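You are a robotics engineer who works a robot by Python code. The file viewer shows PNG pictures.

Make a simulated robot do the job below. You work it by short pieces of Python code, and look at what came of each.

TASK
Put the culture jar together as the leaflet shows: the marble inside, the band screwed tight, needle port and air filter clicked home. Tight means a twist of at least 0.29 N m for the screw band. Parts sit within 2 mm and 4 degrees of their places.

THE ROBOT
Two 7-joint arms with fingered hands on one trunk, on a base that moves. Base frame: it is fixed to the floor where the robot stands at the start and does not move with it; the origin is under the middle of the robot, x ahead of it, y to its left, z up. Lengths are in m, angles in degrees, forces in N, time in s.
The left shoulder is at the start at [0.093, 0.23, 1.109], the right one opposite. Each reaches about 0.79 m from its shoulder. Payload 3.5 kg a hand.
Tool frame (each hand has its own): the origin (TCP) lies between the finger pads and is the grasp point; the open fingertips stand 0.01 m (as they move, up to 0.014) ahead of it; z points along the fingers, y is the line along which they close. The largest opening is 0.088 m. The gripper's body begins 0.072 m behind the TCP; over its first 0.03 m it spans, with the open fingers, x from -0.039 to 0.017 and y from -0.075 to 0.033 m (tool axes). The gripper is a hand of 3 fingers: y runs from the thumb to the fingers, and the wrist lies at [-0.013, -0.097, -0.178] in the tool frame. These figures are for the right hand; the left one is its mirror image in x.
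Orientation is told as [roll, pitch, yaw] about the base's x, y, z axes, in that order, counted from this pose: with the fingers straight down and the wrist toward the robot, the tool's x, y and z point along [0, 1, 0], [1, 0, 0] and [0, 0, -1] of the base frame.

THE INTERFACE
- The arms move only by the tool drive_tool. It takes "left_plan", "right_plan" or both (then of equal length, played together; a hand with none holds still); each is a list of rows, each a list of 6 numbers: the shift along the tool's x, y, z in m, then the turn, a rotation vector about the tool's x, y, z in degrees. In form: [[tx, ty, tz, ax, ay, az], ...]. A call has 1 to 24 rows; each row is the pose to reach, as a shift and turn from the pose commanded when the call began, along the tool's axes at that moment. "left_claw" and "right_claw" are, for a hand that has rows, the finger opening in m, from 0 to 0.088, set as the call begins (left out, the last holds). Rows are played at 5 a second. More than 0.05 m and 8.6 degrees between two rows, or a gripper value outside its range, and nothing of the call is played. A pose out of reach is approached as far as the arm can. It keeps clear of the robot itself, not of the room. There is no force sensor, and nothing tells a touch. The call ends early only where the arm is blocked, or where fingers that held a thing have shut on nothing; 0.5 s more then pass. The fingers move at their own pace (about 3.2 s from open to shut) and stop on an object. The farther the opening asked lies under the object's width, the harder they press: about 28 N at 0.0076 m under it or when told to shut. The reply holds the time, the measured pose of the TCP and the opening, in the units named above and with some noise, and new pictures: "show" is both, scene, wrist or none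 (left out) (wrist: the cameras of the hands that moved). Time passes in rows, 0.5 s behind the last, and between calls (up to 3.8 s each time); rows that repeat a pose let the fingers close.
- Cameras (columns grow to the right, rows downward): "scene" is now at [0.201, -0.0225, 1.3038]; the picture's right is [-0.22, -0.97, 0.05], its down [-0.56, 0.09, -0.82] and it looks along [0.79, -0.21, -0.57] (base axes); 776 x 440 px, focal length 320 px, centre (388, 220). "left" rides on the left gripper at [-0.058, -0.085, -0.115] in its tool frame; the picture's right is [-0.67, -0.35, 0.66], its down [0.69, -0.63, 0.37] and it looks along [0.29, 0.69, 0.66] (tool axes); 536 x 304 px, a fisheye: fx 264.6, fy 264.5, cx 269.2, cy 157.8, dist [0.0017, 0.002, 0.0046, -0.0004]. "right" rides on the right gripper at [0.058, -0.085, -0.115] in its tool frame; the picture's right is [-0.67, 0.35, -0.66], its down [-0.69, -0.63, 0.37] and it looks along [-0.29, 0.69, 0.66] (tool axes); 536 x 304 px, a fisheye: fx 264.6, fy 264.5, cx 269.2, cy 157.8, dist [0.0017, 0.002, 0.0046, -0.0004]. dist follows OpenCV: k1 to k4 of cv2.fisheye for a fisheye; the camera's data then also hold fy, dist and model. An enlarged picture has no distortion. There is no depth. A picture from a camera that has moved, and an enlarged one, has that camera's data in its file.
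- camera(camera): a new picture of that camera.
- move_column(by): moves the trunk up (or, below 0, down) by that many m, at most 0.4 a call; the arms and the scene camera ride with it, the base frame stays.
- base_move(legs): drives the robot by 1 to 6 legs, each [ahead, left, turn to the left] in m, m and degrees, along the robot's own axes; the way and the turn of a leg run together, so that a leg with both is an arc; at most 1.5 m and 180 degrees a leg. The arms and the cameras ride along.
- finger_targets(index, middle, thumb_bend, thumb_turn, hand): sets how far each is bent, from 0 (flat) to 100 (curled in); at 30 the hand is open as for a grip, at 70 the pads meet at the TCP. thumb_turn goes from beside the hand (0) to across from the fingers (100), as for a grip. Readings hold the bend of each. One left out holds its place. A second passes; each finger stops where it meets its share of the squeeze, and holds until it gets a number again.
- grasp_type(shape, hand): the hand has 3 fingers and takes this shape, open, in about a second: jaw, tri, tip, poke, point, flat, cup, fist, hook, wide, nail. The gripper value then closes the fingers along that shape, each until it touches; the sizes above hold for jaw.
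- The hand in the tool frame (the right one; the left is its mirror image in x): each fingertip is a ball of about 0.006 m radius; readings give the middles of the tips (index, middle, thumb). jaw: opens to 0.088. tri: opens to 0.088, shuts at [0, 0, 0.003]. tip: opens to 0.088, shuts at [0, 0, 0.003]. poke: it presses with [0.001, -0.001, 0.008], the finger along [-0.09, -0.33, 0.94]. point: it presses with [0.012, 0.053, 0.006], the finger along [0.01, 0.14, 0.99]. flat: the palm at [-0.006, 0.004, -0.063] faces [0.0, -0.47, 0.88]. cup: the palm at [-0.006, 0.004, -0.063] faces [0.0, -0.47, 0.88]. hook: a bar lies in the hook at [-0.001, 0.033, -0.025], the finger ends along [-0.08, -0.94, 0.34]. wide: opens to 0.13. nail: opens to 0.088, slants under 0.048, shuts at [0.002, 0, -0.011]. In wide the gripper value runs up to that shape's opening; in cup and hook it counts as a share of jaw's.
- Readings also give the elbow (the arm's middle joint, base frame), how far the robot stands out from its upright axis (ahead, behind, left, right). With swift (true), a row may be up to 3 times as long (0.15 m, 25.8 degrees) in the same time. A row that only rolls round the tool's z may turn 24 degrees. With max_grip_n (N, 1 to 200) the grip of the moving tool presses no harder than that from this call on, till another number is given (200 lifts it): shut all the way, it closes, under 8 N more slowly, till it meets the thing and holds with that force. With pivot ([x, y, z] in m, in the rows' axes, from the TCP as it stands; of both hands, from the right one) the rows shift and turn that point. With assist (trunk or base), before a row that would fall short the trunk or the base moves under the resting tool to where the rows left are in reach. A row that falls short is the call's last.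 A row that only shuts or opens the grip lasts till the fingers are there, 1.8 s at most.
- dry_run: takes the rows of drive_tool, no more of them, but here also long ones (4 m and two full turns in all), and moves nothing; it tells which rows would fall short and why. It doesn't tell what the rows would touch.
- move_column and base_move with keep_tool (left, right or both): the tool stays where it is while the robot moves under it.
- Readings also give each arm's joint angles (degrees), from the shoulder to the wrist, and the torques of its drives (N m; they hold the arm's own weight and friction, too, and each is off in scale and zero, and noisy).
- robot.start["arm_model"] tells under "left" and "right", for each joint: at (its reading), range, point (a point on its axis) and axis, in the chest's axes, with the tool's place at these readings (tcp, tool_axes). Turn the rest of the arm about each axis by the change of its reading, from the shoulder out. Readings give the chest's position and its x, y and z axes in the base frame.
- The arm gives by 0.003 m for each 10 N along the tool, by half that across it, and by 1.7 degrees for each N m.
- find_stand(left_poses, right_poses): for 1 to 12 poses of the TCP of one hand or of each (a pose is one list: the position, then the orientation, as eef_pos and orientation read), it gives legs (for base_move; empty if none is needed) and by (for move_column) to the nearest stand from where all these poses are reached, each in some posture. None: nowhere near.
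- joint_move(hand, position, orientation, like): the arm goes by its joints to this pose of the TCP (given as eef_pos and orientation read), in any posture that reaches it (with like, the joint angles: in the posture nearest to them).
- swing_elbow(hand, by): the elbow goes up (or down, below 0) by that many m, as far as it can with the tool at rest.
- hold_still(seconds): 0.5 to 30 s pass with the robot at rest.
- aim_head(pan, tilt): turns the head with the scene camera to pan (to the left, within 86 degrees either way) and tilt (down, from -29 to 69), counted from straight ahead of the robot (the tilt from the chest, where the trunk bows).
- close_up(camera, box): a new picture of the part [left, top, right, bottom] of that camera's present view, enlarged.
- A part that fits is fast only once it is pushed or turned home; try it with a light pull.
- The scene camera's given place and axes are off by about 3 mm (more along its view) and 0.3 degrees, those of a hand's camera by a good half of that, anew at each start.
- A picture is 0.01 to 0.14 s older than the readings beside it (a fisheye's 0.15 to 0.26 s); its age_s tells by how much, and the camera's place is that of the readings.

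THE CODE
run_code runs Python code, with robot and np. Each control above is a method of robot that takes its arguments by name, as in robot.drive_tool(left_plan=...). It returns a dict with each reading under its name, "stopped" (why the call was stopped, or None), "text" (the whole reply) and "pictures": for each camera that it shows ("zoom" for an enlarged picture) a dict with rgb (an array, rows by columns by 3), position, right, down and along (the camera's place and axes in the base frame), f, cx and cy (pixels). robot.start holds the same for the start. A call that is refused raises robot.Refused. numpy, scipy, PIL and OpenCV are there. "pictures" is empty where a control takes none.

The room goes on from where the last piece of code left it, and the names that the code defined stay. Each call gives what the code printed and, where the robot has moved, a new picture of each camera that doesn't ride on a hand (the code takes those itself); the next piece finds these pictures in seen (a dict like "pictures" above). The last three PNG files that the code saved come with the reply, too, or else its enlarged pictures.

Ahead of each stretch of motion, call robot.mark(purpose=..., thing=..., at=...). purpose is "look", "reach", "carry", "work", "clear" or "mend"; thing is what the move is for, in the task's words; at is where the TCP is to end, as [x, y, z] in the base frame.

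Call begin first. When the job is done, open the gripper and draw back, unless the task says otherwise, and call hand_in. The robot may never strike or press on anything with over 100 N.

Request:
begin()

```text
The code runs in /workdir/runs/start0.
clock: 0.0
left_eef_pos: [0.4037, 0.039, 1.1917]
left_orientation: [0.0, 0.0, -0.1]
left_width: 0.0876
left_shape: jaw
left_bend: [30.0, 30.0, 30.0, 97.0]
left_fingertips: [[-0.0048, 0.0494, 0.002], [0.009, 0.05, 0.0026], [0.0001, -0.0506, 0.0007]]
left_joint angles: [147.3, 58.1, -79.0, 111.2, 140.2, -112.1, 122.2]
left_joint torques: [9.15, 1.62, 4.45, -4.12, -0.39, 0.02, 0.02]
left_elbow: [0.2725, 0.3376, 1.3262]
right_eef_pos: [0.3953, -0.3284, 1.1927]
right_orientation: [0.1, 0.0, 0.0]
right_width: 0.0876
right_shape: jaw
right_bend: [30.0, 30.0, 30.0, 97.0]
right_fingertips: [[0.0049, 0.0495, 0.002], [-0.009, 0.05, 0.0028], [0.0002, -0.0499, 0.0006]]
right_joint angles: [46.5, 142.2, -6.0, 113.1, 153.2, -77.0, 47.1]
right_joint torques: [3.0, 6.81, 3.51, -3.79, -0.17, 0.23, 0.04]
right_elbow: [0.0308, -0.4349, 1.3009]
trunk travel left (down, up): [-0.166, 0.288]
robot x, y, heading: [-0.004, -0.0, -0.2]
stands out: [0.468, 0.232, 0.39, 0.512]
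chest position: [0.0382, -0.0004, 1.0848]
chest axes: [[0.9755, 0.0002, -0.2202], [0.0, 1.0, 0.0008], [0.2202, -0.0008, 0.9755]]
head pan, tilt: [-13.3, 22.3]
at 0 s; pictures: scene
```

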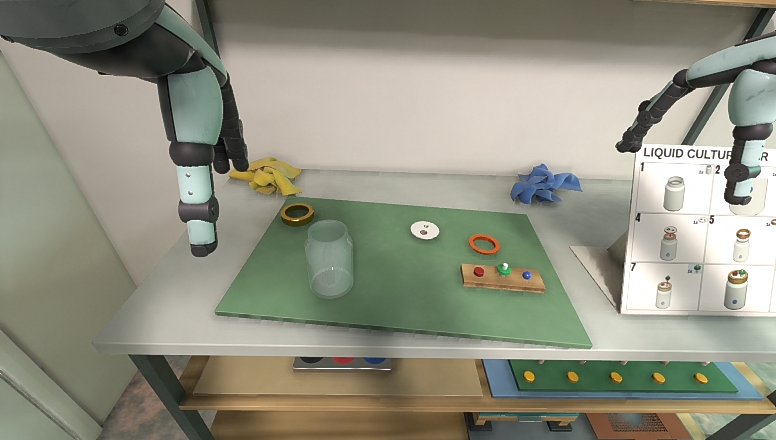

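```python
import numpy as np, cv2
from PIL import Image
print(robot.start.keys())
print(robot.start['arm_model'])
for k,v in robot.start['pictures'].items():
    print(k,{kk:(vv if kk!='rgb' else vv.shape) for kk,vv in v.items()})
def save(p,n):
    Image.fromarray(p['rgb']).save(n)
r=robot.close_up(camera='scene',box=[600,135,776,325]); z1=r['pictures']['zoom']; save(z1,'a.png'); print(r['text'])
r=robot.close_up(camera='scene',box=[400,205,560,305]); z2=r['pictures']['zoom']; save(z2,'b.png')
r=robot.close_up(camera='scene',box=[245,190,405,305]); z3=r['pictures']['zoom']; save(z3,'c.png')
print({kk:(vv if kk!='rgb' else vv.shape) for kk,vv in z1.items()})
```

```text
dict_keys(['stopped', 'text', 'clock', 'left_eef_pos', 'left_orientation', 'left_width', 'left_shape', 'left_bend', 'left_fingertips', 'left_joint angles', 'left_joint torques', 'left_elbow', 'right_eef_pos', 'right_orientation', 'right_width', 'right_shape', 'right_bend', 'right_fingertips', 'right_joint angles', 'right_joint torques', 'right_elbow', 'trunk travel left (down, up)', 'robot x, y, heading', 'stands out', 'chest position', 'chest axes', 'head pan, tilt', 'pictures', 'arm_model'])
{'left': {'at': [147.34, 58.15, -78.96, 111.22, 140.22, -112.08, 122.18], 'range': [[-66.0, 170.0], [-23.0, 147.0], [-147.0, 147.0], [2.0, 144.0], [-164.0, 164.0], [-164.0, 164.0], [-172.0, 172.0]], 'point': [[0.037, 0.1739, 0.0006], [0.0477, 0.2305, 0.0356], [0.0843, 0.2702, 0.1081], [0.1752, 0.3367, 0.2886], [0.1903, 0.248, 0.3217], [0.1953, 0.0543, 0.3375], [0.2373, 0.0543, 0.302]], 'axis': [[0.0006, -0.9556, -0.2947], [-0.8433, -0.1589, 0.5135], [-0.4055, -0.4389, -0.8018], [0.8952, -0.0135, -0.4454], [-0.0254, 0.9964, -0.0812], [-0.8549, 0.4608, -0.2382], [-0.7641, 0.0012, 0.6451]], 'slides': [False, False, False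, False, False, False, False], 'tcp': [0.3292, 0.0413, 0.1857], 'tool_axes': [[0.0001, 1.0, -0.0019], [0.975, 0.0004, 0.222], [0.222, -0.0018, -0.975]]}, 'right': {'at': [46.5, 142.22, -6.02, 113.15, 153.23, -76.97, 47.07], 'range': [[-66.0, 170.0], [-23.0, 147.0], [-147.0, 147.0], [2.0, 144.0], [-164.0, 164.0], [-164.0, 164.0], [-172.0, 172.0]], 'point': [[0.037, -0.1721, 0.0009], [0.0514, -0.2376, 0.0069], [0.0136, -0.2977, 0.0628], [-0.053, -0.4338, 0.2121], [0.0221, -0.4144, 0.2686], [0.1872, -0.3388, 0.3379], [0.2293, -0.3388, 0.3024]], 'axis': [[-0.0009, -0.9551, 0.2963], [-0.6866, -0.2148, -0.6945], [-0.4181, -0.6648, 0.619], [-0.5194, 0.734, 0.4375], [0.8496, 0.3888, 0.3564], [0.7908, -0.5902, 0.162], [0.7642, -0.0005, -0.645]], 'slides': [False, False, False, False, False, False, False], 'tcp': [0.3212, -0.3262, 0.186], 'tool_axes': [[0.0005, 1.0, -0.0001], [0.975, -0.0004, 0.2222], [0.2222, -0.0003, -0.975]]}}
scene {'position': array([ 0.201 , -0.0225,  1.3038]), 'right': array([-0.2248, -0.9731,  0.0499]), 'down': array([-0.5643,  0.0882, -0.8209]), 'along': array([ 0.7944, -0.2127, -0.5689]), 'f': 320.2, 'cx': 388.0, 'cy': 220.0, 'age_s': 0.121, 'rgb': (440, 776, 3)}
right {'position': array([ 0.3093, -0.2692,  1.3084]), 'right': array([ 0.35  , -0.6699,  0.6548]), 'down': array([-0.6293, -0.6859, -0.3655]), 'along': array([ 0.6939, -0.2841, -0.6616]), 'f': 264.6, 'cx': 269.2, 'cy': 157.8, 'fy': 264.5, 'dist': array([ 0.0017,  0.002 ,  0.0046, -0.0004]), 'model': 'fisheye', 'age_s': 0.219, 'rgb': (304, 536, 3)}
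left {'position': array([ 0.3183, -0.0181,  1.3059]), 'right': array([-0.3487, -0.6702, -0.6552]), 'down': array([-0.6309,  0.6848, -0.3648]), 'along': array([ 0.6931,  0.2862, -0.6615]), 'f': 264.6, 'cx': 269.2, 'cy': 157.8, 'fy': 264.5, 'dist': array([ 0.0017,  0.002 ,  0.0046, -0.0004]), 'model': 'fisheye', 'age_s': 0.242, 'rgb': (304, 536, 3)}
2.32 times; it has an f, cx and cy of its own
{'position': array([ 0.201 , -0.0225,  1.3038]), 'right': array([-0.2248, -0.9731,  0.0499]), 'down': array([-0.5643,  0.0882, -0.8209]), 'along': array([ 0.7944, -0.2127, -0.5689]), 'f': 741.6, 'cx': -122.5, 'cy': 196.8, 'age_s': 0.121, 'rgb': (440, 776, 3)}
at 0 s; pictures: a.png, b.png, c.png
```

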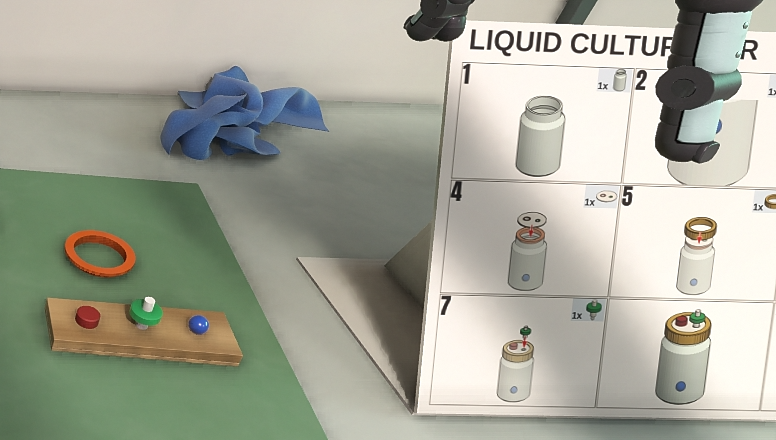

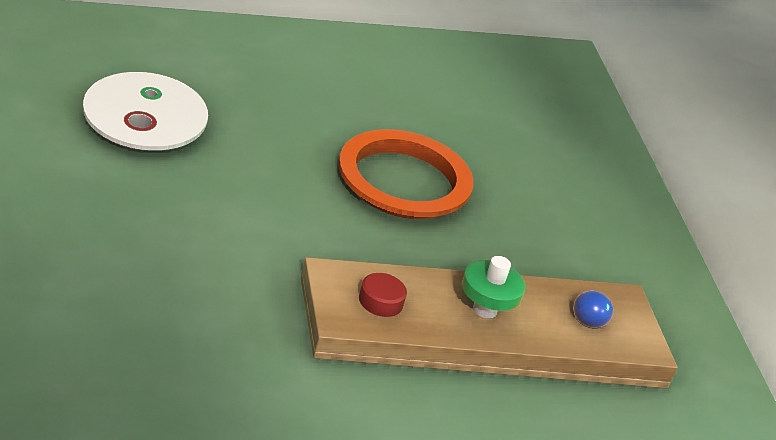

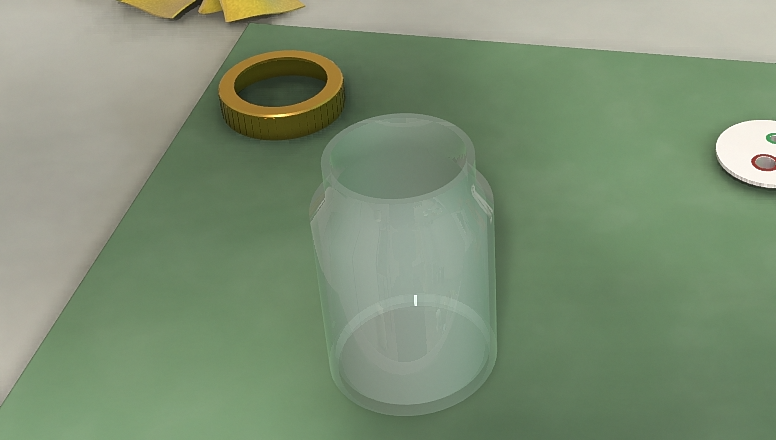

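```python
S0=robot.start['pictures']['scene']
L0=robot.camera(camera='left')['pictures']['left']; R0=robot.camera(camera='right')['pictures']['right']
Image.fromarray(L0['rgb']).resize((1072,608),Image.LANCZOS).save('a.png'); Image.fromarray(R0['rgb']).resize((1072,608),Image.LANCZOS).save('b.png')
```

```text
at 0 s; pictures: a.png, b.png
```

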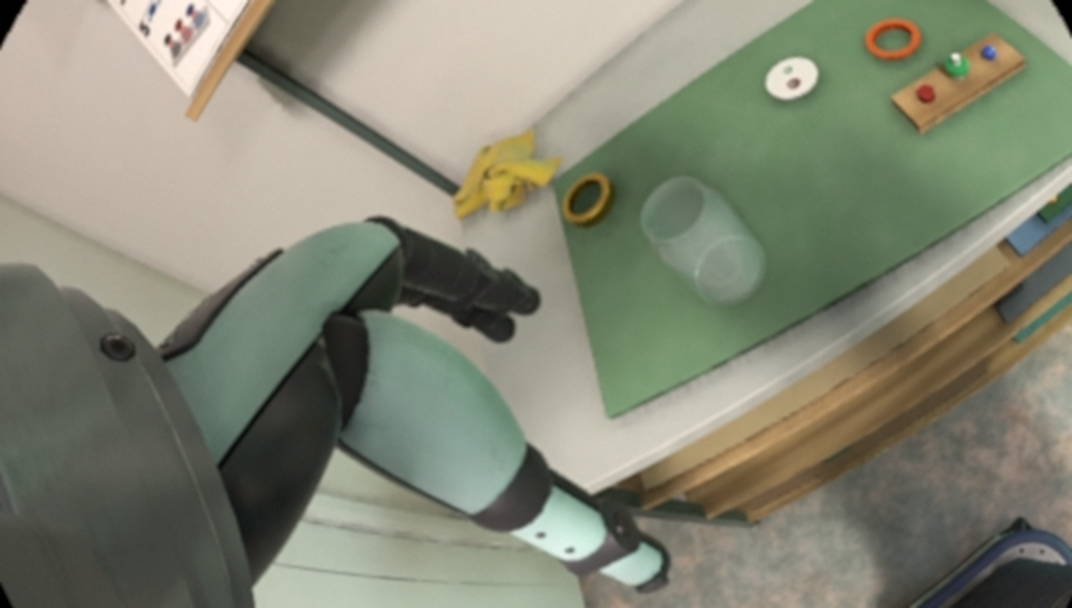

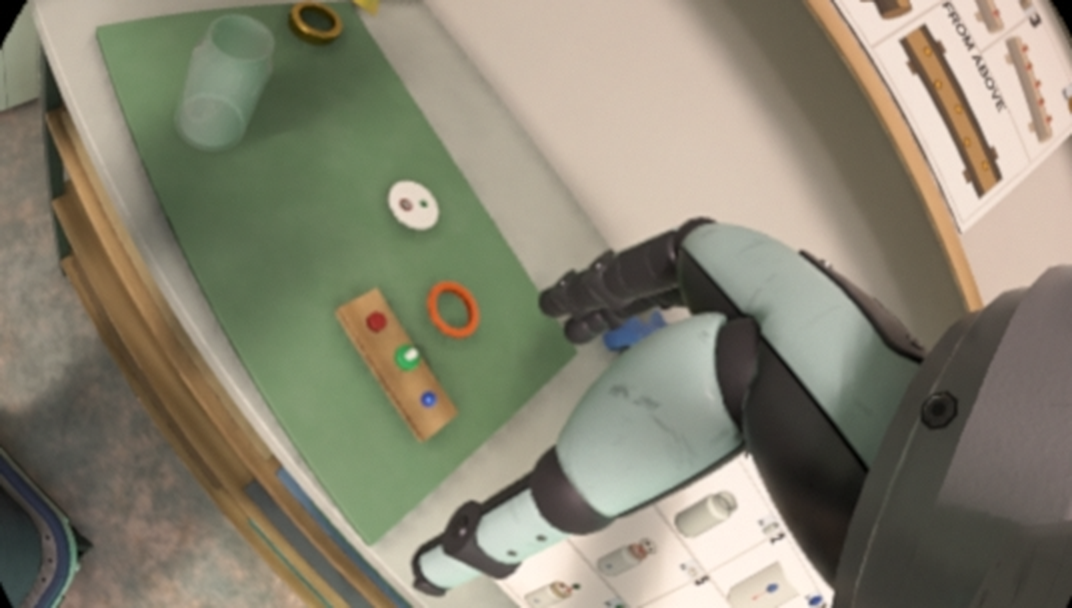

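```python
from scipy.spatial.transform import Rotation as Rot
from scipy.optimize import least_squares
np.set_printoptions(precision=4,suppress=True,linewidth=160)
def camR(p):
    M=np.array([p['right'],p['down'],p['along']],float).T
    u,s,vt=np.linalg.svd(M); return u@vt
def ray(p,u,v):
    x=(u-p['cx'])/p['f']; y=(v-p['cy'])/p.get('fy',p['f'])
    if p.get('model')=='fisheye':
        td=np.hypot(x,y); k=p['dist']; t=td
        for i in range(10): t=td/(1+k[0]*t**2+k[1]*t**4+k[2]*t**6+k[3]*t**8)
        d=np.array([np.sin(t)*x/max(td,1e-9),np.sin(t)*y/max(td,1e-9),np.cos(t)])
    else: d=np.array([x,y,1.])
    d=camR(p)@d
    return np.array(p['position'],float),d/np.linalg.norm(d)
def proj(p,X):
    X=np.atleast_2d(X); c=(X-p['position'])@camR(p)
    if p.get('model')=='fisheye':
        r=np.hypot(c[:,0],c[:,1]); t=np.arctan2(r,c[:,2]); k=p['dist']
        td=t*(1+k[0]*t**2+k[1]*t**4+k[2]*t**6+k[3]*t**8)
        x=c[:,0]/np.maximum(r,1e-9)*td; y=c[:,1]/np.maximum(r,1e-9)*td
    else: x=c[:,0]/c[:,2]; y=c[:,1]/c[:,2]
    return np.c_[x*p['f']+p['cx'],y*p.get('fy',p['f'])+p['cy']]
def onz(p,u,v,z):
    o,d=ray(p,u,v); return o+d*(z-o[2])/d[2]
def tri(obs):
    A=np.zeros((3,3));b=np.zeros(3);rs=[ray(*o) for o in obs]
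    for o,d in rs:
        M=np.eye(3)-np.outer(d,d);A+=M;b+=M@o
    X=np.linalg.solve(A,b)
    return X,[round(float(np.linalg.norm(np.cross(X-o,d))),4) for o,d in rs]
print('marble',tri([(z2,593,309),(L0,989/2,52/2),(R0,429/2,399/2)]))
print('port',tri([(z2,383,288),(L0,926/2,92/2),(R0,377/2,321/2)]))
print('filter top',tri([(z2,500,262),(L0,956/2,57/2),(R0,414/2,353/2)]))
print('gasket',tri([(z2,406,171),(L0,892/2,38/2),(R0,454/2,309/2)]))
print('lid',tri([(z2,145,109),(L0,792/2,78/2),(R0,414/2,205/2)]))
print('band',tri([(z3,281,83),(L0,586/2,198/2),(R0,317/2,19/2)]))
print('jar top',tri([(z3,398,158),(L0,674/2,209/2),(R0,241/2,39/2)]))
print('jar bottom',tri([(z3,413,355),(L0,730/2,270/2),(R0,209/2,124/2)]))
print('mat corner FL',tri([(S0,215,311),(L0,611/2,415/2),(R0,98/2,27/2)]))
print('mat corner FR',tri([(S0,592,345),(R0,372/2,541/2)]))
r=robot.close_up(camera='right',box=[150,130,270,225]); z4=r['pictures']['zoom']; save(z4,'a.png'); print(r['text'],{kk:(vv if kk!='rgb' else vv.shape) for kk,vv in z4.items()})
r=robot.close_up(camera='right',box=[250,220,420,304]); z5=r['pictures']['zoom']; save(z5,'b.png')
```

```text
marble (array([ 0.5643, -0.394 ,  0.8859]), [0.0029, 0.0026, 0.0003])
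port (array([ 0.5895, -0.308 ,  0.8873]), [0.003, 0.0029, 0.0012])
filter top (array([ 0.5778, -0.3514,  0.9066]), [0.0031, 0.0031, 0.0001])
gasket (array([ 0.6768, -0.3649,  0.8753]), [0.0037, 0.0034, 0.0007])
lid (array([ 0.7456, -0.2532,  0.8753]), [0.0033, 0.0031, 0.001])
band (array([0.8489, 0.0252, 0.8844]), [0.0029, 0.0026, 0.0021])
jar top (array([ 0.6268, -0.0347,  0.9853]), [0.0022, 0.0019, 0.0022])
jar bottom (array([ 0.626 , -0.0352,  0.867 ]), [0.0024, 0.0023, 0.0031])
mat corner FL (array([0.5989, 0.1554, 0.8654]), [0.0013, 0.0002, 0.0011])
mat corner FR (array([ 0.4207, -0.4242,  0.8714]), [0.0025, 0.0025])
4.07 times; it has an f, cx and cy of its own {'position': array([ 0.3093, -0.2692,  1.3084]), 'right': array([ 0.35  , -0.6699,  0.6548]), 'down': array([-0.6293, -0.6859, -0.3655]), 'along': array([ 0.6939, -0.2841, -0.6616]), 'f': 1076.1, 'cx': 532.6, 'cy': 178.4, 'age_s': 0.219, 'rgb': (536, 536, 3)}
at 0 s; pictures: a.png, b.png
```

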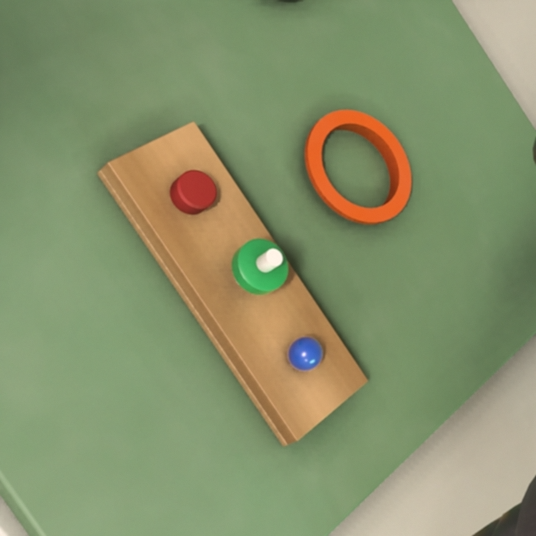

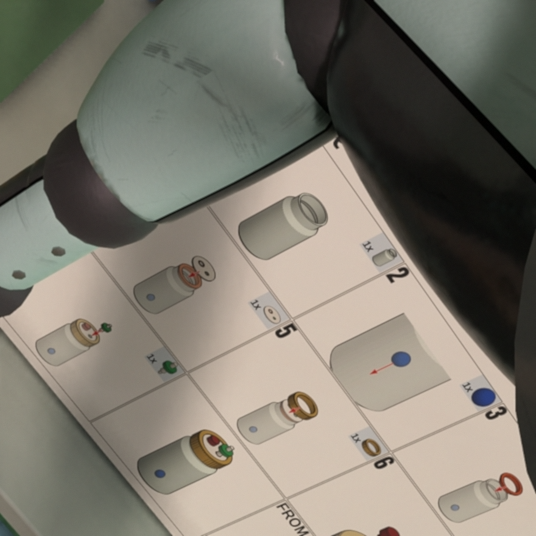

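```python
# keep fine enlargements from this head pose first
Z={}
for n,b in dict(lid=[360,194,490,267],gasket=[420,208,550,281],tray=[438,240,568,313],jar=[255,212,405,302],band=[232,178,362,251]).items():
    Z[n]=robot.close_up(camera='scene',box=b)['pictures']['zoom']
robot.mark(purpose='look',thing='leaflet',at=[0.3953,-0.3284,1.1927])
r=robot.aim_head(pan=-32,tilt=26); print(r['text']); S1=r['pictures']['scene']
```

```text
clock: 1.2
left_eef_pos: [0.4036, 0.0387, 1.1919]
left_orientation: [0.0, 0.1, -0.1]
left_width: 0.0876
left_shape: jaw
left_bend: [30.0, 30.0, 30.0, 97.0]
left_fingertips: [[-0.0048, 0.0494, 0.002], [0.009, 0.05, 0.0026], [0.0001, -0.0506, 0.0007]]
left_joint angles: [147.4, 58.1, -79.0, 111.1, 140.3, -112.1, 122.2]
left_joint torques: [9.29, 1.66, 4.33, -3.98, -0.44, 0.0, 0.04]
left_elbow: [0.2716, 0.3333, 1.3327]
right_eef_pos: [0.3954, -0.3286, 1.1924]
right_orientation: [0.1, 0.1, 0.0]
right_width: 0.0875
right_shape: jaw
right_bend: [30.0, 30.0, 30.0, 97.0]
right_fingertips: [[0.0049, 0.0495, 0.002], [-0.009, 0.05, 0.0028], [0.0002, -0.0499, 0.0006]]
right_joint angles: [46.5, 142.2, -6.0, 113.1, 153.3, -77.0, 47.1]
right_joint torques: [3.02, 6.84, 3.58, -3.69, -0.15, 0.24, 0.02]
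right_elbow: [0.0308, -0.4349, 1.3009]
trunk travel left (down, up): [-0.166, 0.288]
robot x, y, heading: [-0.004, -0.0, -0.2]
stands out: [0.467, 0.232, 0.389, 0.512]
chest position: [0.0382, -0.0004, 1.0848]
chest axes: [[0.9755, 0.0002, -0.2202], [0.0, 1.0, 0.0008], [0.2202, -0.0008, 0.9755]]
head pan, tilt: [-32.0, 25.9]
at 1 s; pictures: scene, 011_zoom.png, 012_zoom.png, 013_zoom.png
```

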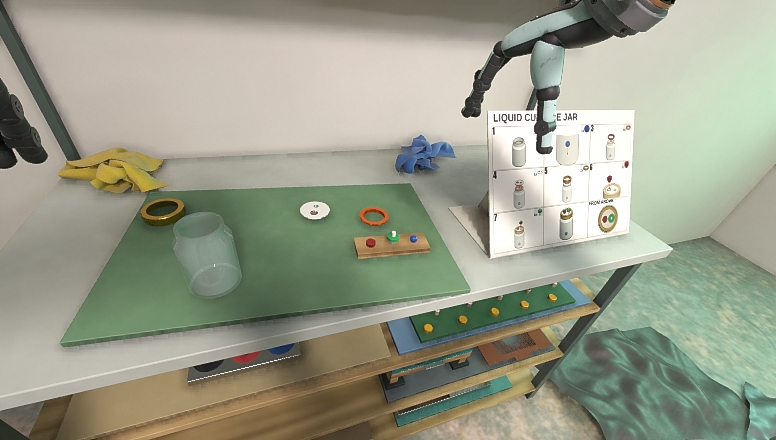

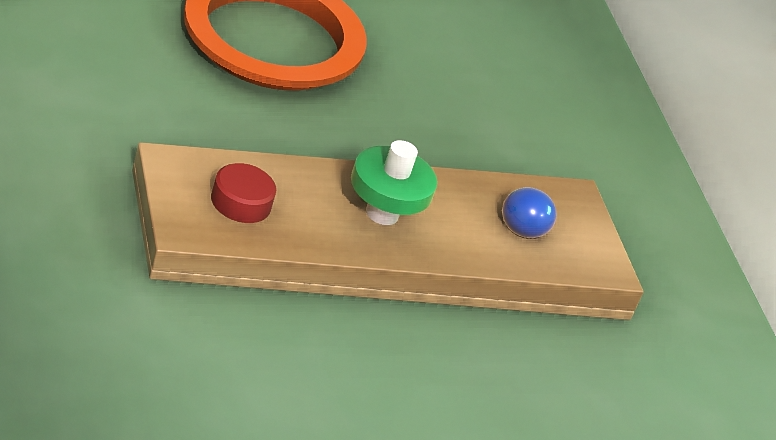

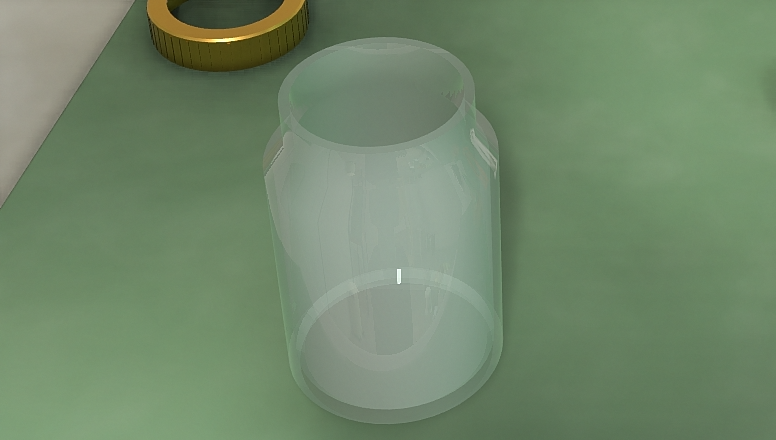

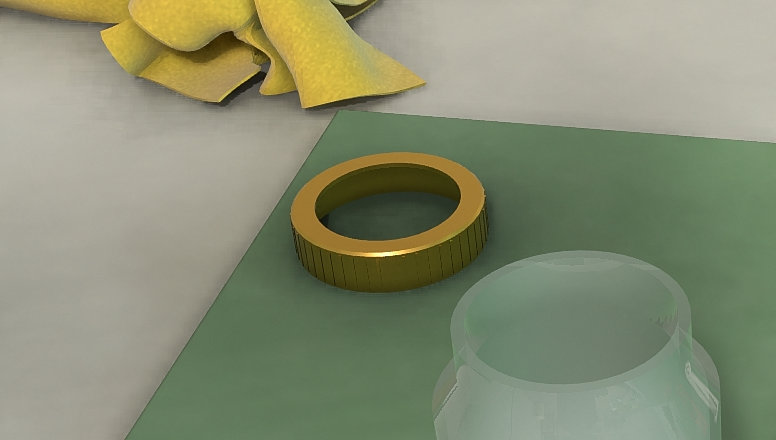

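```python
def zoom(cam,box):
    return robot.close_up(camera=cam,box=[float(b) for b in box])['pictures']['zoom']
def save(p,n,s=1,crop=None):
    im=Image.fromarray(p['rgb'] if isinstance(p,dict) else p)
    if crop: im=im.crop(crop)
    if s!=1: im=im.resize((int(im.width*s),int(im.height*s)),Image.LANCZOS)
    im.save(n)
save(zoom('scene',[500,108,640,175]),'a.png',2)
save(zoom('scene',[500,155,640,215]),'b.png',2)
save(zoom('scene',[500,192,640,260]),'c.png',2)
```

```text
at 1 s; pictures: a.png, b.png, c.png
```

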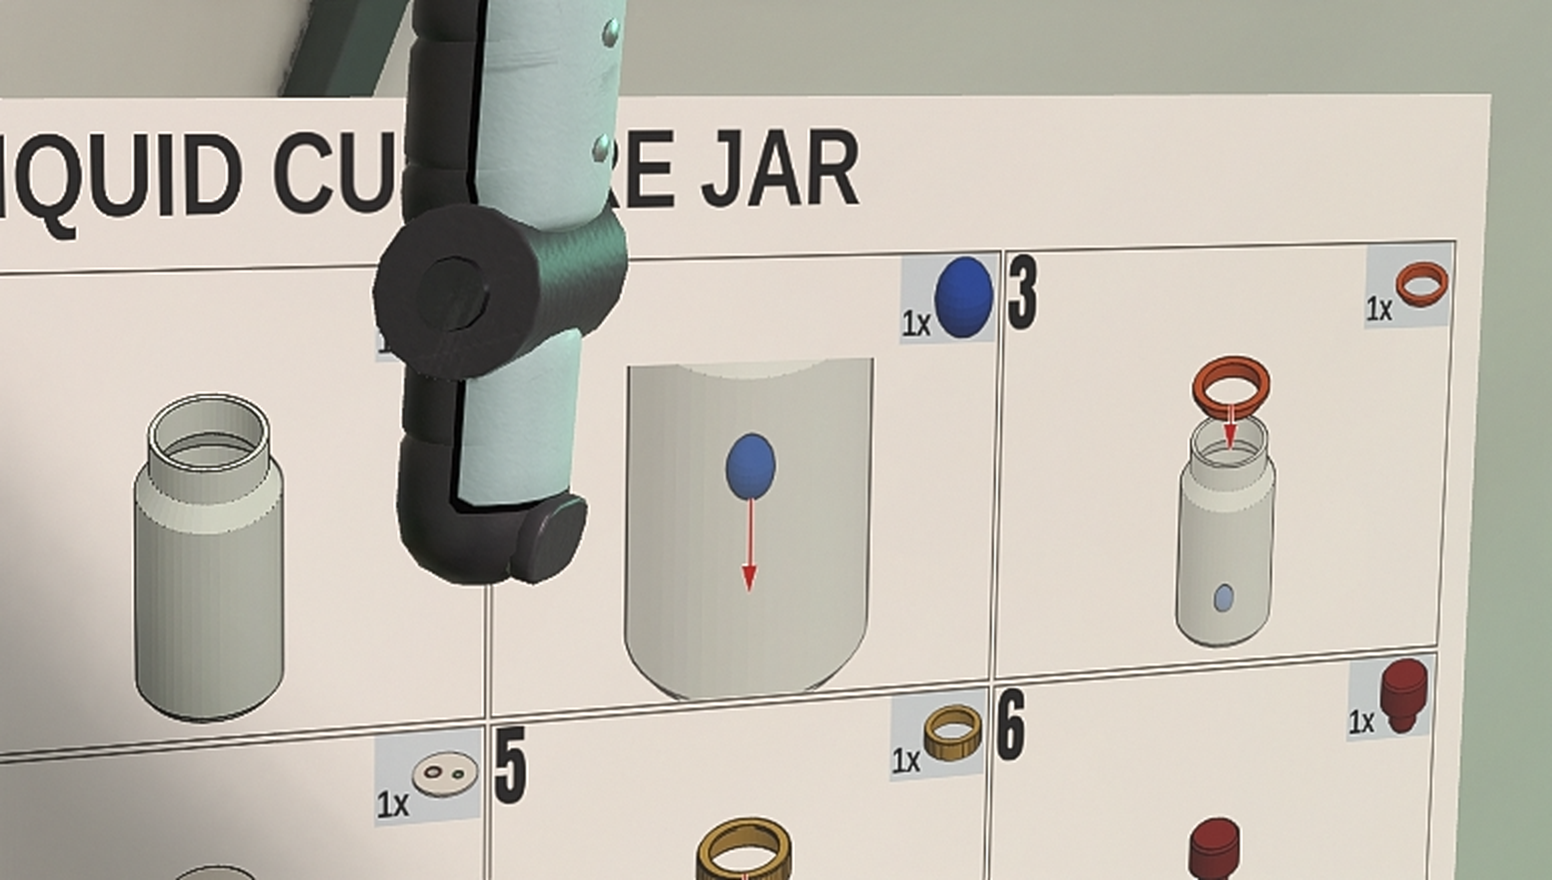

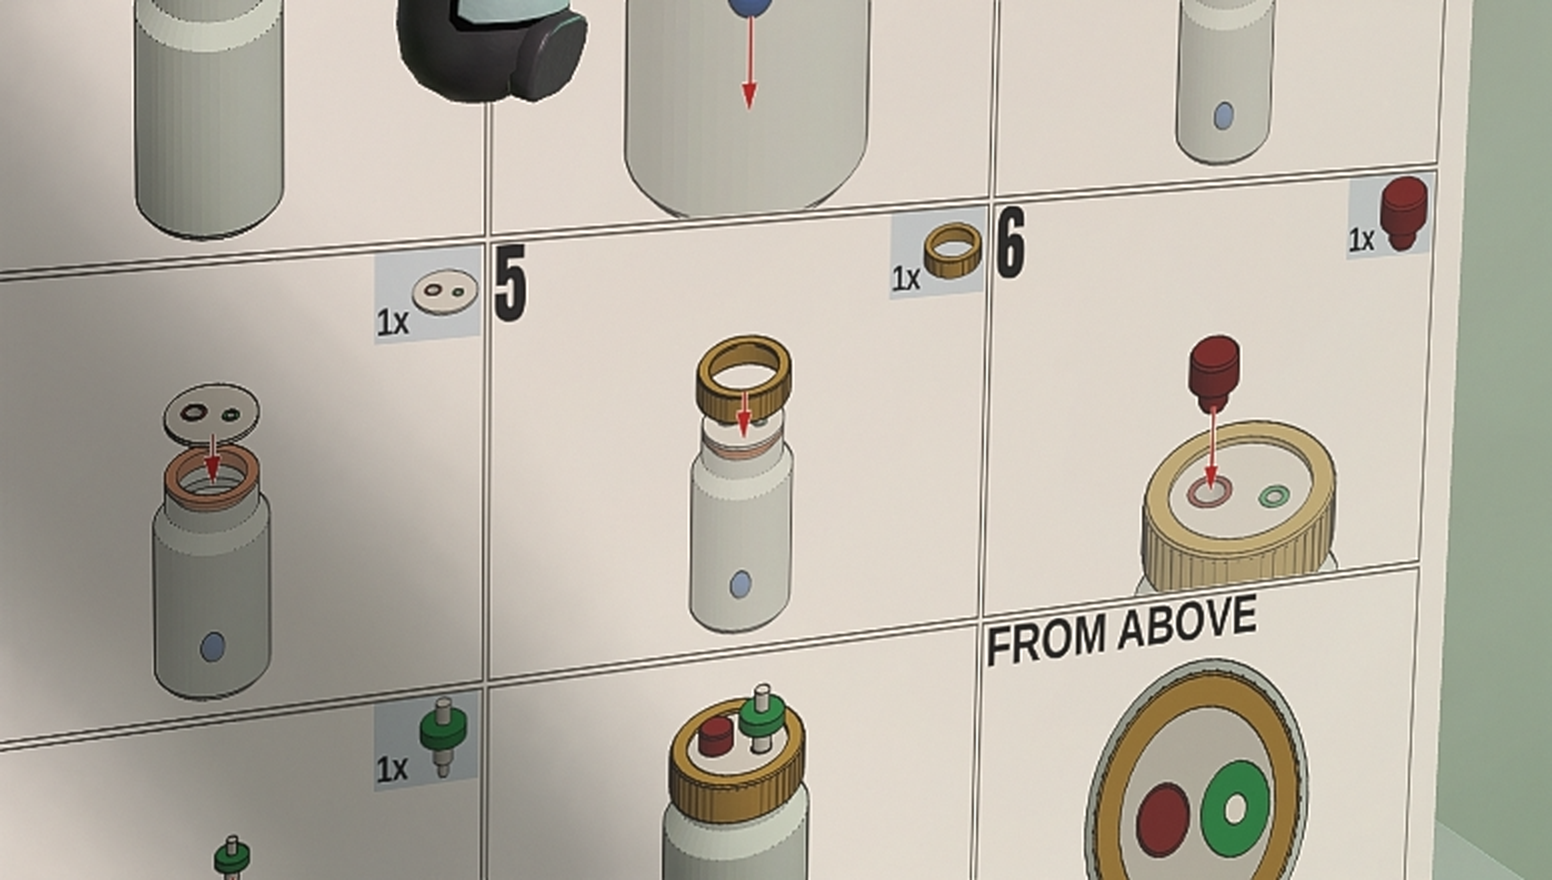

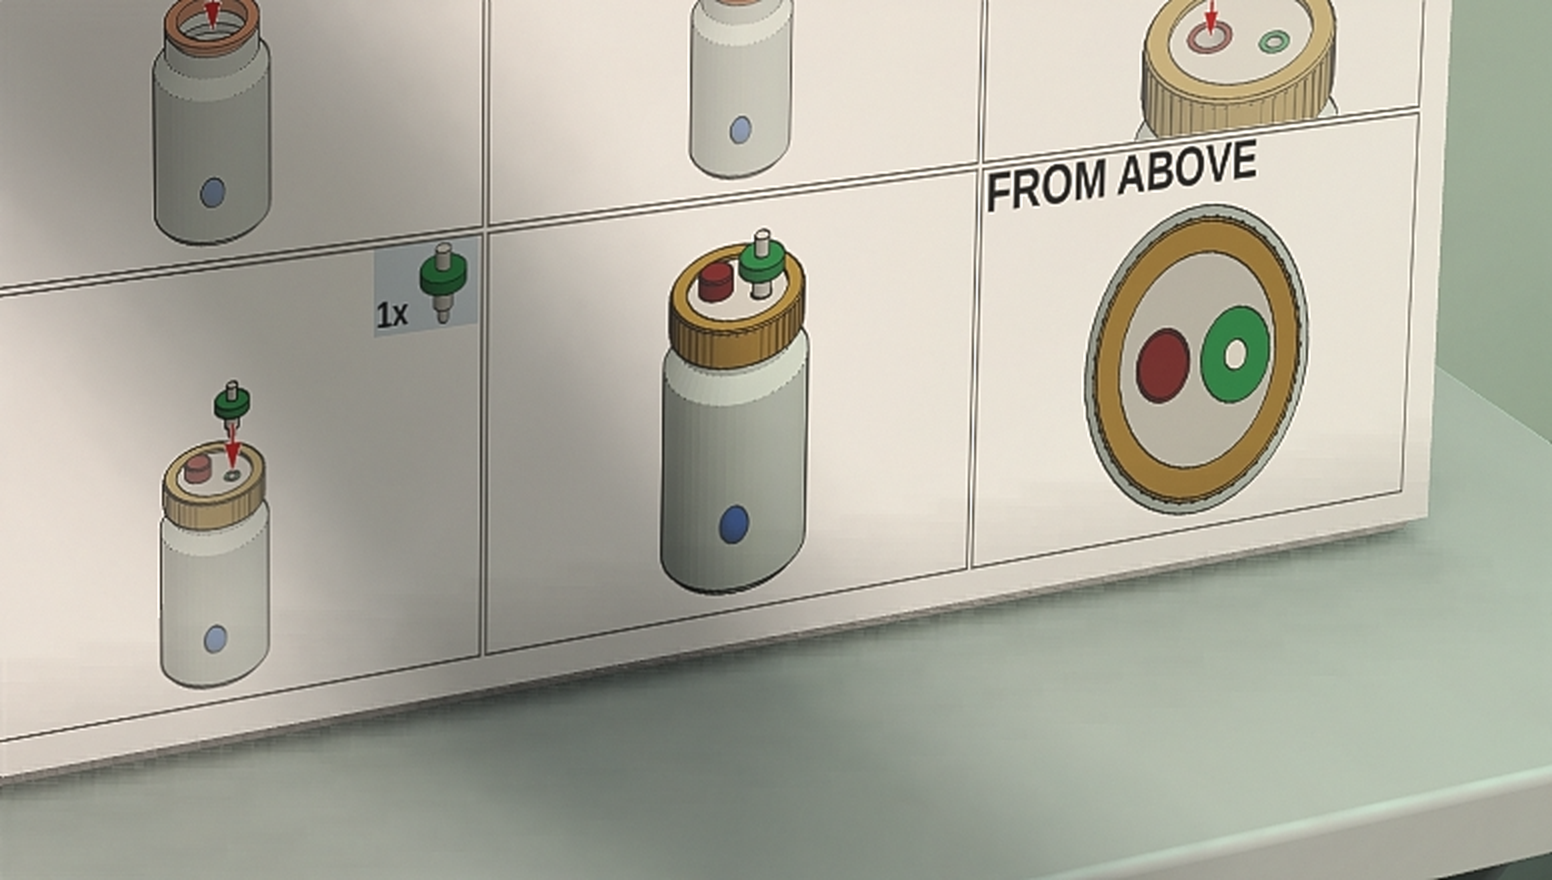

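```python
P0=dict(marble=[0.5643,-0.394,0.886],port=[0.5895,-0.308,0.887],filt=[0.578,-0.351,0.897],gasket=[0.677,-0.365,0.873],lid=[0.7456,-0.253,0.873],band=[0.849,0.025,0.877],jar=[0.627,-0.035,0.985])
def zoom_at(cam,ref,X,half):
    u,v=proj(ref,np.array(X,float))[0]
    hv=half*(440/776 if cam=='scene' else 1)
    W,H=(776,440) if cam=='scene' else (536,304)
    return zoom(cam,[max(0,u-half),max(0,v-hv),min(W,u+half),min(H,v+hv)])
ZS={k:zoom_at('scene',S1,v,64) for k,v in P0.items()}
ZL={k:zoom_at('left',L0,v,40) for k,v in P0.items()}
ZR={k:zoom_at('right',R0,v,40) for k,v in P0.items()}
def cropat(p,X,h,out=500):
    u,v=proj(p,np.array(X,float))[0]; d=np.linalg.norm(np.array(X)-p['position'])
    c=((np.array(X)-p['position'])@camR(p))[2]
    hp=h*p['f']/c
    im=Image.fromarray(p['rgb']).crop((int(u-hp),int(v-hp),int(u+hp),int(v+hp))).resize((out,out),Image.LANCZOS)
    return np.array(im)
for n,ks in zip('abc',[['gasket','lid'],['band','jar'],['port','filt']]):
    save(np.vstack([np.hstack([cropat(D[k],P0[k],0.05 if n!='c' else 0.028) for D in (ZS,ZL,ZR)]) for k in ks]),n+'.png')
print({k:(v['f'],ZL[k]['f'],ZR[k]['f']) for k,v in ZS.items()})
```

```text
{'marble': (1940.8, 315.4, 1619.6), 'port': (1940.8, 692.5, 1577.8), 'filt': (1941.4, 600.3, 1614.9), 'gasket': (1940.8, 788.3, 1699.7), 'lid': (1940.8, 1066.7, 1564.3), 'band': (1941.4, 1629.3, 1180.0), 'jar': (1941.4, 1542.4, 963.8)}
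at 1 s; pictures: a.png, b.png, c.png
```

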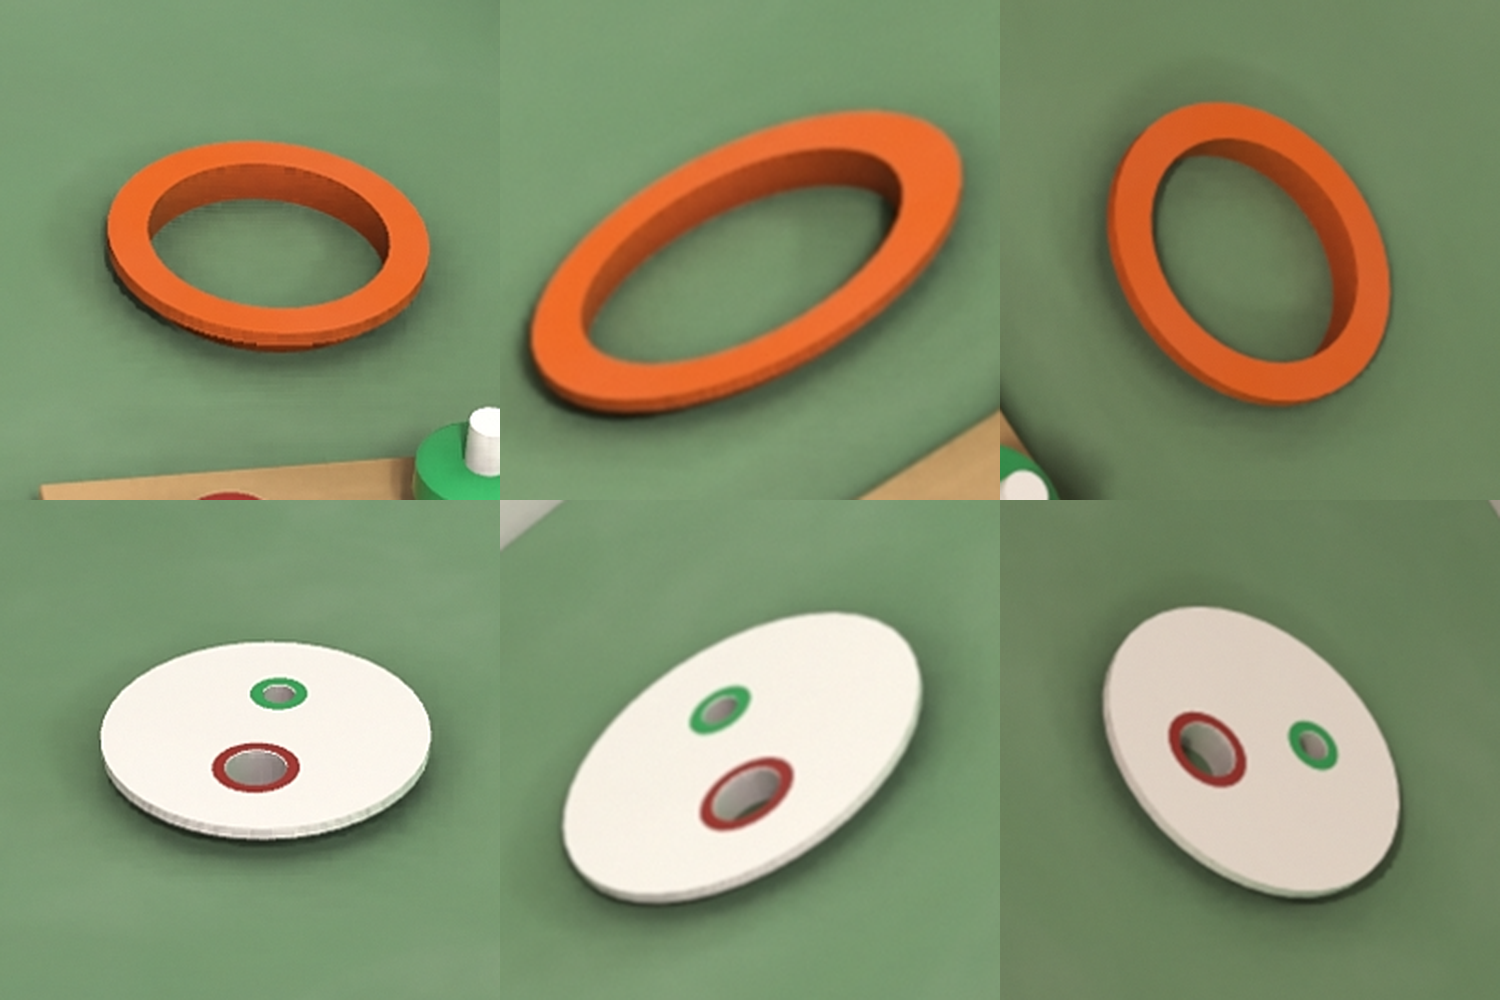

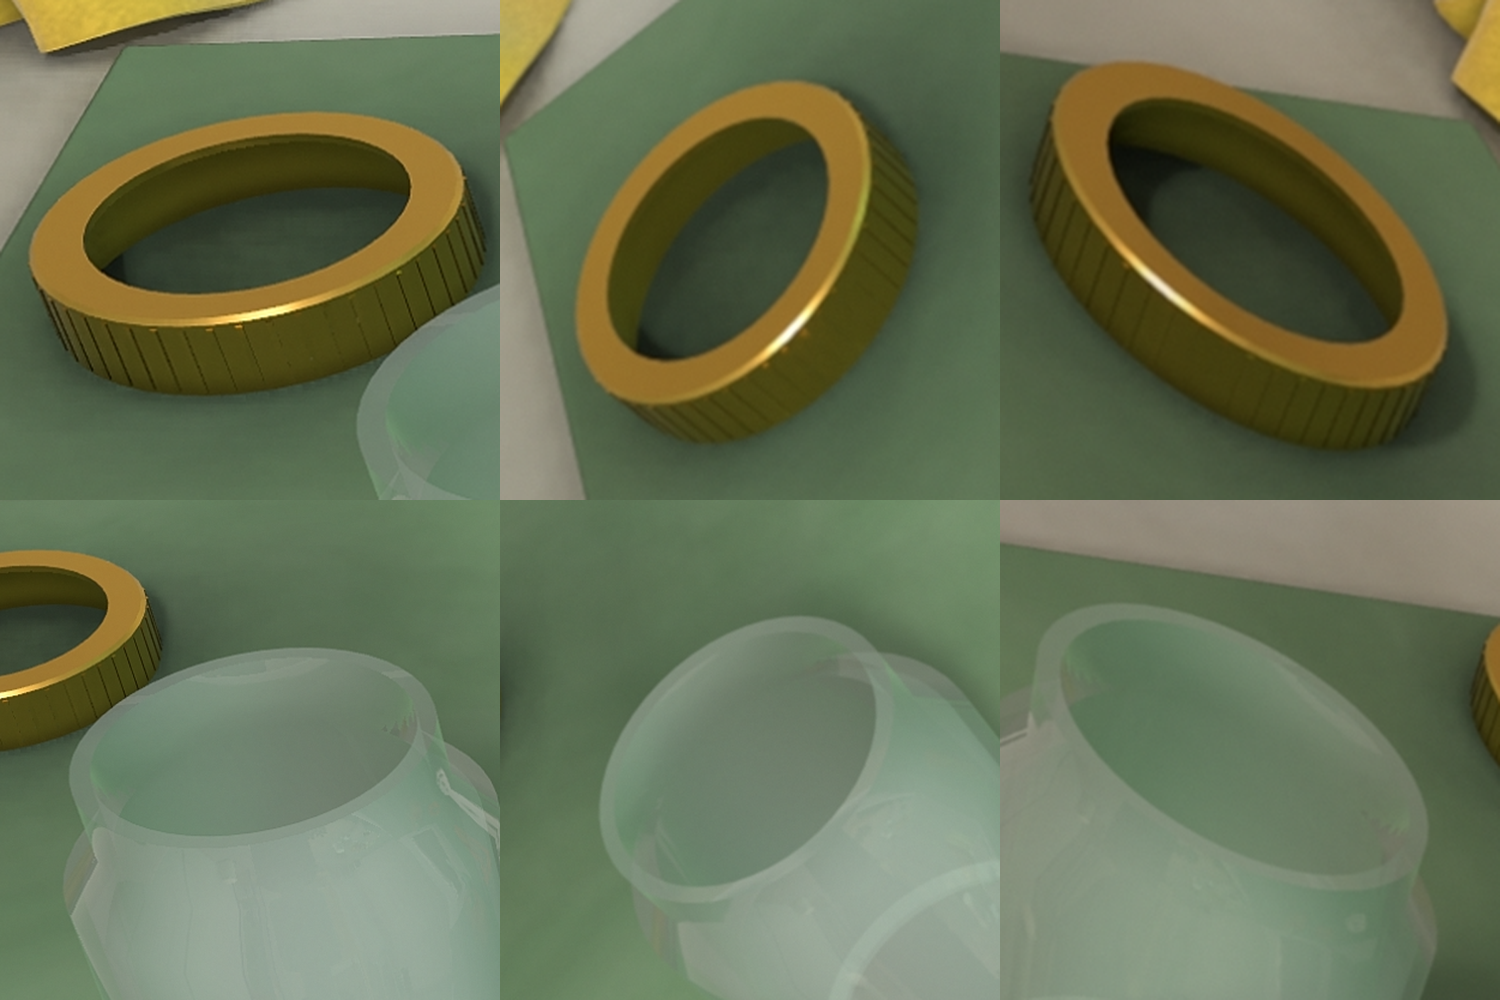

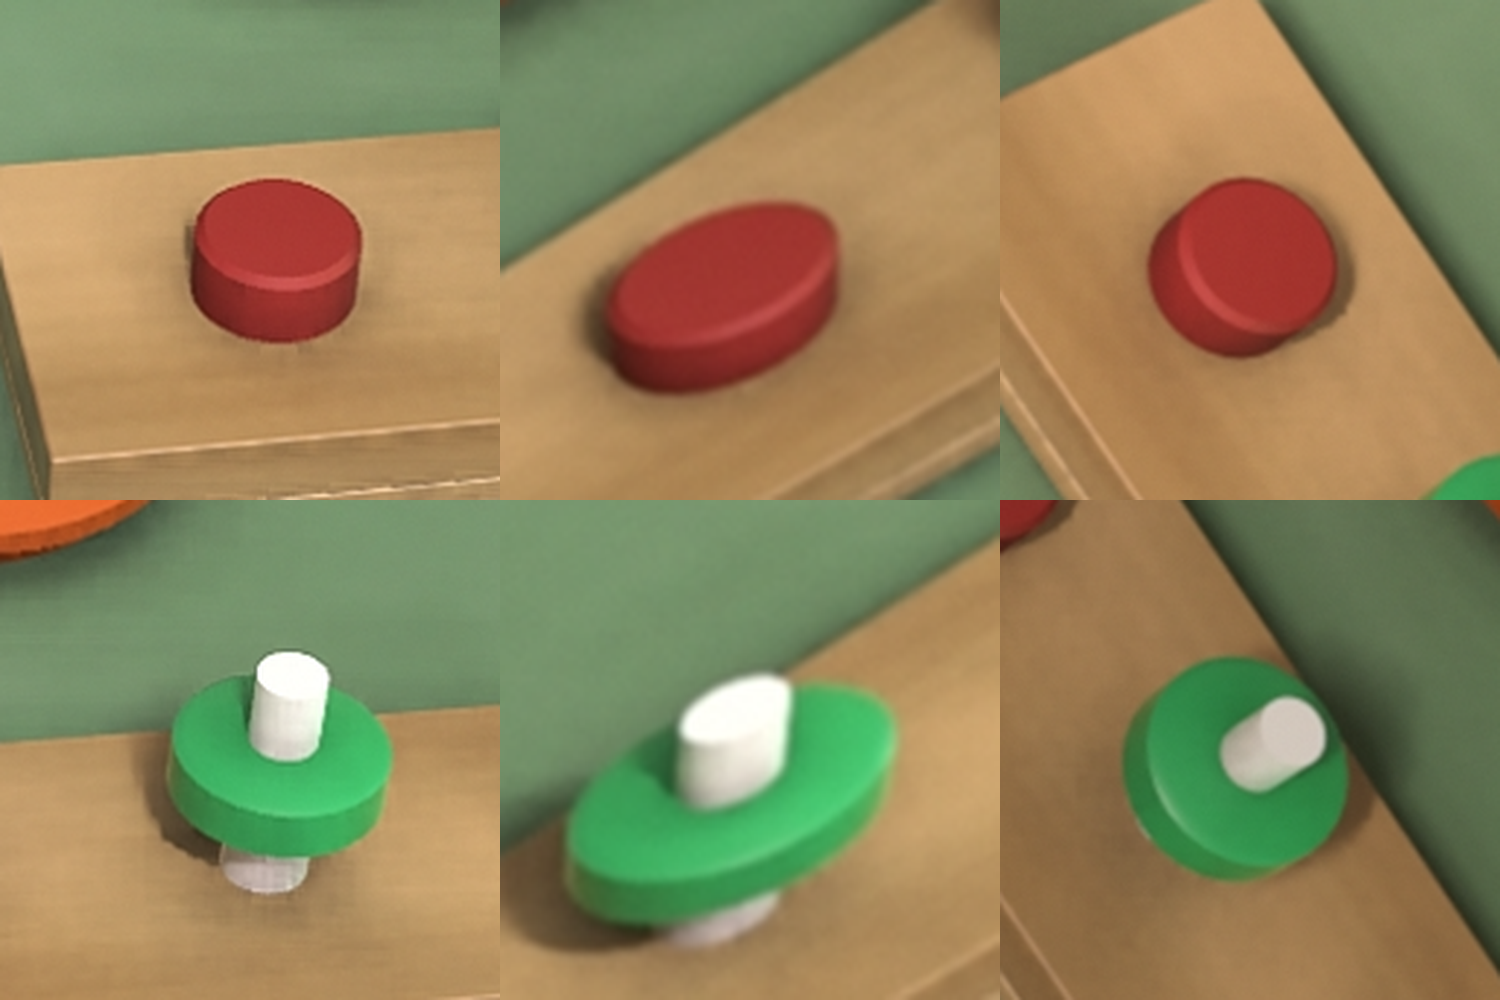

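```python
from scipy.ndimage import map_coordinates, gaussian_filter
def basis(n):
    n=np.array(n,float); n/=np.linalg.norm(n); a=np.array([1.,0,0]); a=a-n*(a@n); a/=np.linalg.norm(a); return a,np.cross(n,a),n
def rect(p,X,h,res=None,n=(0,0,1),N=500):
    a,b,n=basis(n); s=np.linspace(h,-h,N)
    G=np.array(X)[None,None]+s[:,None,None]*a+s[None,:,None]*b   # up=+x, left=+y
    uv=proj(p,G.reshape(-1,3)).reshape(N,N,2).astype(np.float32)
    return cv2.remap(p['rgb'],uv[...,0]-PIXOFF,uv[...,1]-PIXOFF,cv2.INTER_CUBIC)
PIXOFF=0.5
def samp(img,uv):
    return np.stack([map_coordinates(img[...,c],[uv[...,1]-PIXOFF,uv[...,0]-PIXOFF],order=1,mode='nearest') for c in range(3)],-1)
def fitcirc(p,X,r,search=0.004,dr=0.001,arc=(0,360),n=(0,0,1),w=0.0007,sig=1.0):
    a,b,n=basis(n); X=np.array(X,float)
    img=gaussian_filter(p['rgb'].astype(float),(sig,sig,0))
    arcs=arc if isinstance(arc,list) else [arc]
    th=np.radians(np.concatenate([np.arange(a0,a1,3.) for a0,a1 in arcs])); U=np.cos(th)[:,None]*a+np.sin(th)[:,None]*b
    if search>0:
        h=r+dr+search+0.002; N=int(2*h/0.0002)|1; I=gaussian_filter(rect(p,X,h,n=n,N=N).astype(float),(1.5,1.5,0)); res=2*h/(N-1)
        gx=-np.gradient(I,axis=0); gy=-np.gradient(I,axis=1); best=(-1,)
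        k=int(search/res); off=np.arange(-k,k+1)
        for rr in np.arange(r-dr,r+dr+1e-9,0.0002):
            sc=np.zeros((2*k+1,2*k+1))
            for t in th:
                i=int(round((h-rr*np.cos(t))/res)); j=int(round((h-rr*np.sin(t))/res))
                g=gx[i-k:i+k+1,j-k:j+k+1]*np.cos(t)+gy[i-k:i+k+1,j-k:j+k+1]*np.sin(t)
                sc+=np.sqrt(np.linalg.norm(g,axis=2))
            m=np.unravel_index(sc.argmax(),sc.shape)
            if sc[m]>best[0]: best=(sc[m],rr,-off[m[0]]*res,-off[m[1]]*res)
        r=best[1]; X=X+best[2]*a+best[3]*b
    for it in range(3):
        s=np.linspace(-w,w,41); G=X+U[:,None,:]*(r+s)[None,:,None]
        uv=proj(p,G.reshape(-1,3)).reshape(len(th),len(s),2); c=samp(img,uv)
        g=np.linalg.norm(np.gradient(c,axis=1),axis=2); g=gaussian_filter(g,(0,1.5)); k=g.argmax(1); ok=(k>1)&(k<39)
        E=G[np.arange(len(th)),k][ok]; e=np.c_[(E-X)@a,(E-X)@b]
        if dr>0:
            f=least_squares(lambda q:np.hypot(e[:,0]-q[0],e[:,1]-q[1])-q[2],[0,0,r],loss='cauchy',f_scale=0.00012,x_scale=0.001); r=f.x[2]
        else:
            f=least_squares(lambda q:np.hypot(e[:,0]-q[0],e[:,1]-q[1])-r,[0,0],loss='cauchy',f_scale=0.00012,x_scale=0.001)
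        X=X+f.x[0]*a+f.x[1]*b
    return dict(X=X,r=r,n=n,res=float(np.median(np.abs(f.fun))),frac=float((np.abs(f.fun)<0.0002).sum()/len(th)),uv=proj(p,X)[0],p=p,E=proj(p,E[np.abs(f.fun)<0.00025]))
def circ(X,r,n=(0,0,1),N=72):
    a,b,n=basis(n); t=np.linspace(0,2*np.pi,N,endpoint=False); return np.array(X)+r*(np.cos(t)[:,None]*a+np.sin(t)[:,None]*b)
def show(p,X,h,pts=(),out=400,col=((255,0,255),(0,255,255),(255,255,0),(0,0,255))):
    u,v=proj(p,np.array(X,float))[0]; c=((np.array(X)-p['position'])@camR(p))[2]; hp=h*p['f']/c; s=out/(2*hp)
    M=np.array([[s,0,-(u-hp-PIXOFF)*s],[0,s,-(v-hp-PIXOFF)*s]])
    im=cv2.warpAffine(p['rgb'],M,(out,out),flags=cv2.INTER_CUBIC)
    for i,P in enumerate(pts):
        for q in proj(p,P):
            cv2.circle(im,(int(round((q[0]-u+hp)*s*8)),int(round((q[1]-v+hp)*s*8))),8,col[i%len(col)],-1,cv2.LINE_AA,3)
    return im
def showfit(f,h=None,out=380): return show(f['p'],f['X'],h or f['r']*1.6,[circ(f['X'],f['r'],f['n'],48)],out)
F={}
spec=dict(gasket=('gasket',[0.677,-0.365,0.875],0.0238,'gasket'),lid=('lid',[0.7456,-0.253,0.875],0.032,'lid'),band=('band',[0.849,0.025,0.8844],0.0275,'band'),jar=('jar',[0.627,-0.035,0.985],0.029,'jar'))
rows=[]
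for k,(zk,X,r,z0) in spec.items():
    row=[]
    for cn,p in (('s0',Z[z0]),('s1',ZS[zk]),('l',ZL[zk]),('r',ZR[zk])):
        f=fitcirc(p,X,r,search=0.008,dr=0.0014); F[k,cn]=f; print(k,cn,f['X'],round(f['r'],4),round(f['res']*1e3,3),round(f['frac'],2)); row.append(showfit(f,0.05))
    rows.append(np.hstack(row))
save(np.vstack(rows),'a.png')
```

```text
gasket s0 [ 0.6797 -0.3705  0.875 ] 0.0244 0.073 0.88
gasket s1 [ 0.6783 -0.3698  0.875 ] 0.0244 0.1 0.88
gasket l [ 0.6767 -0.3616  0.875 ] 0.0239 0.096 0.72
gasket r [ 0.6769 -0.3654  0.875 ] 0.0241 0.038 0.95
lid s0 [ 0.7497 -0.2577  0.875 ] 0.0324 0.073 0.79
lid s1 [ 0.7478 -0.2573  0.875 ] 0.0323 0.1 0.77
lid l [ 0.7464 -0.2502  0.875 ] 0.032 0.075 0.68
lid r [ 0.7457 -0.2536  0.875 ] 0.032 0.071 0.75
band s0 [0.8545 0.0233 0.8844] 0.0277 0.076 0.87
band s1 [0.8517 0.023  0.8844] 0.0276 0.104 0.82
band l [0.8508 0.028  0.8844] 0.0273 0.072 0.83
band r [0.8482 0.0248 0.8844] 0.0274 0.104 0.68
jar s0 [ 0.6308 -0.0365  0.985 ] 0.029 0.103 0.75
jar s1 [ 0.631  -0.0359  0.985 ] 0.0306 0.13 0.42
jar l [ 0.6296 -0.0327  0.985 ] 0.0304 0.115 0.4
jar r [ 0.6257 -0.0344  0.985 ] 0.0286 0.071 0.78
at 1 s; pictures: a.png
```

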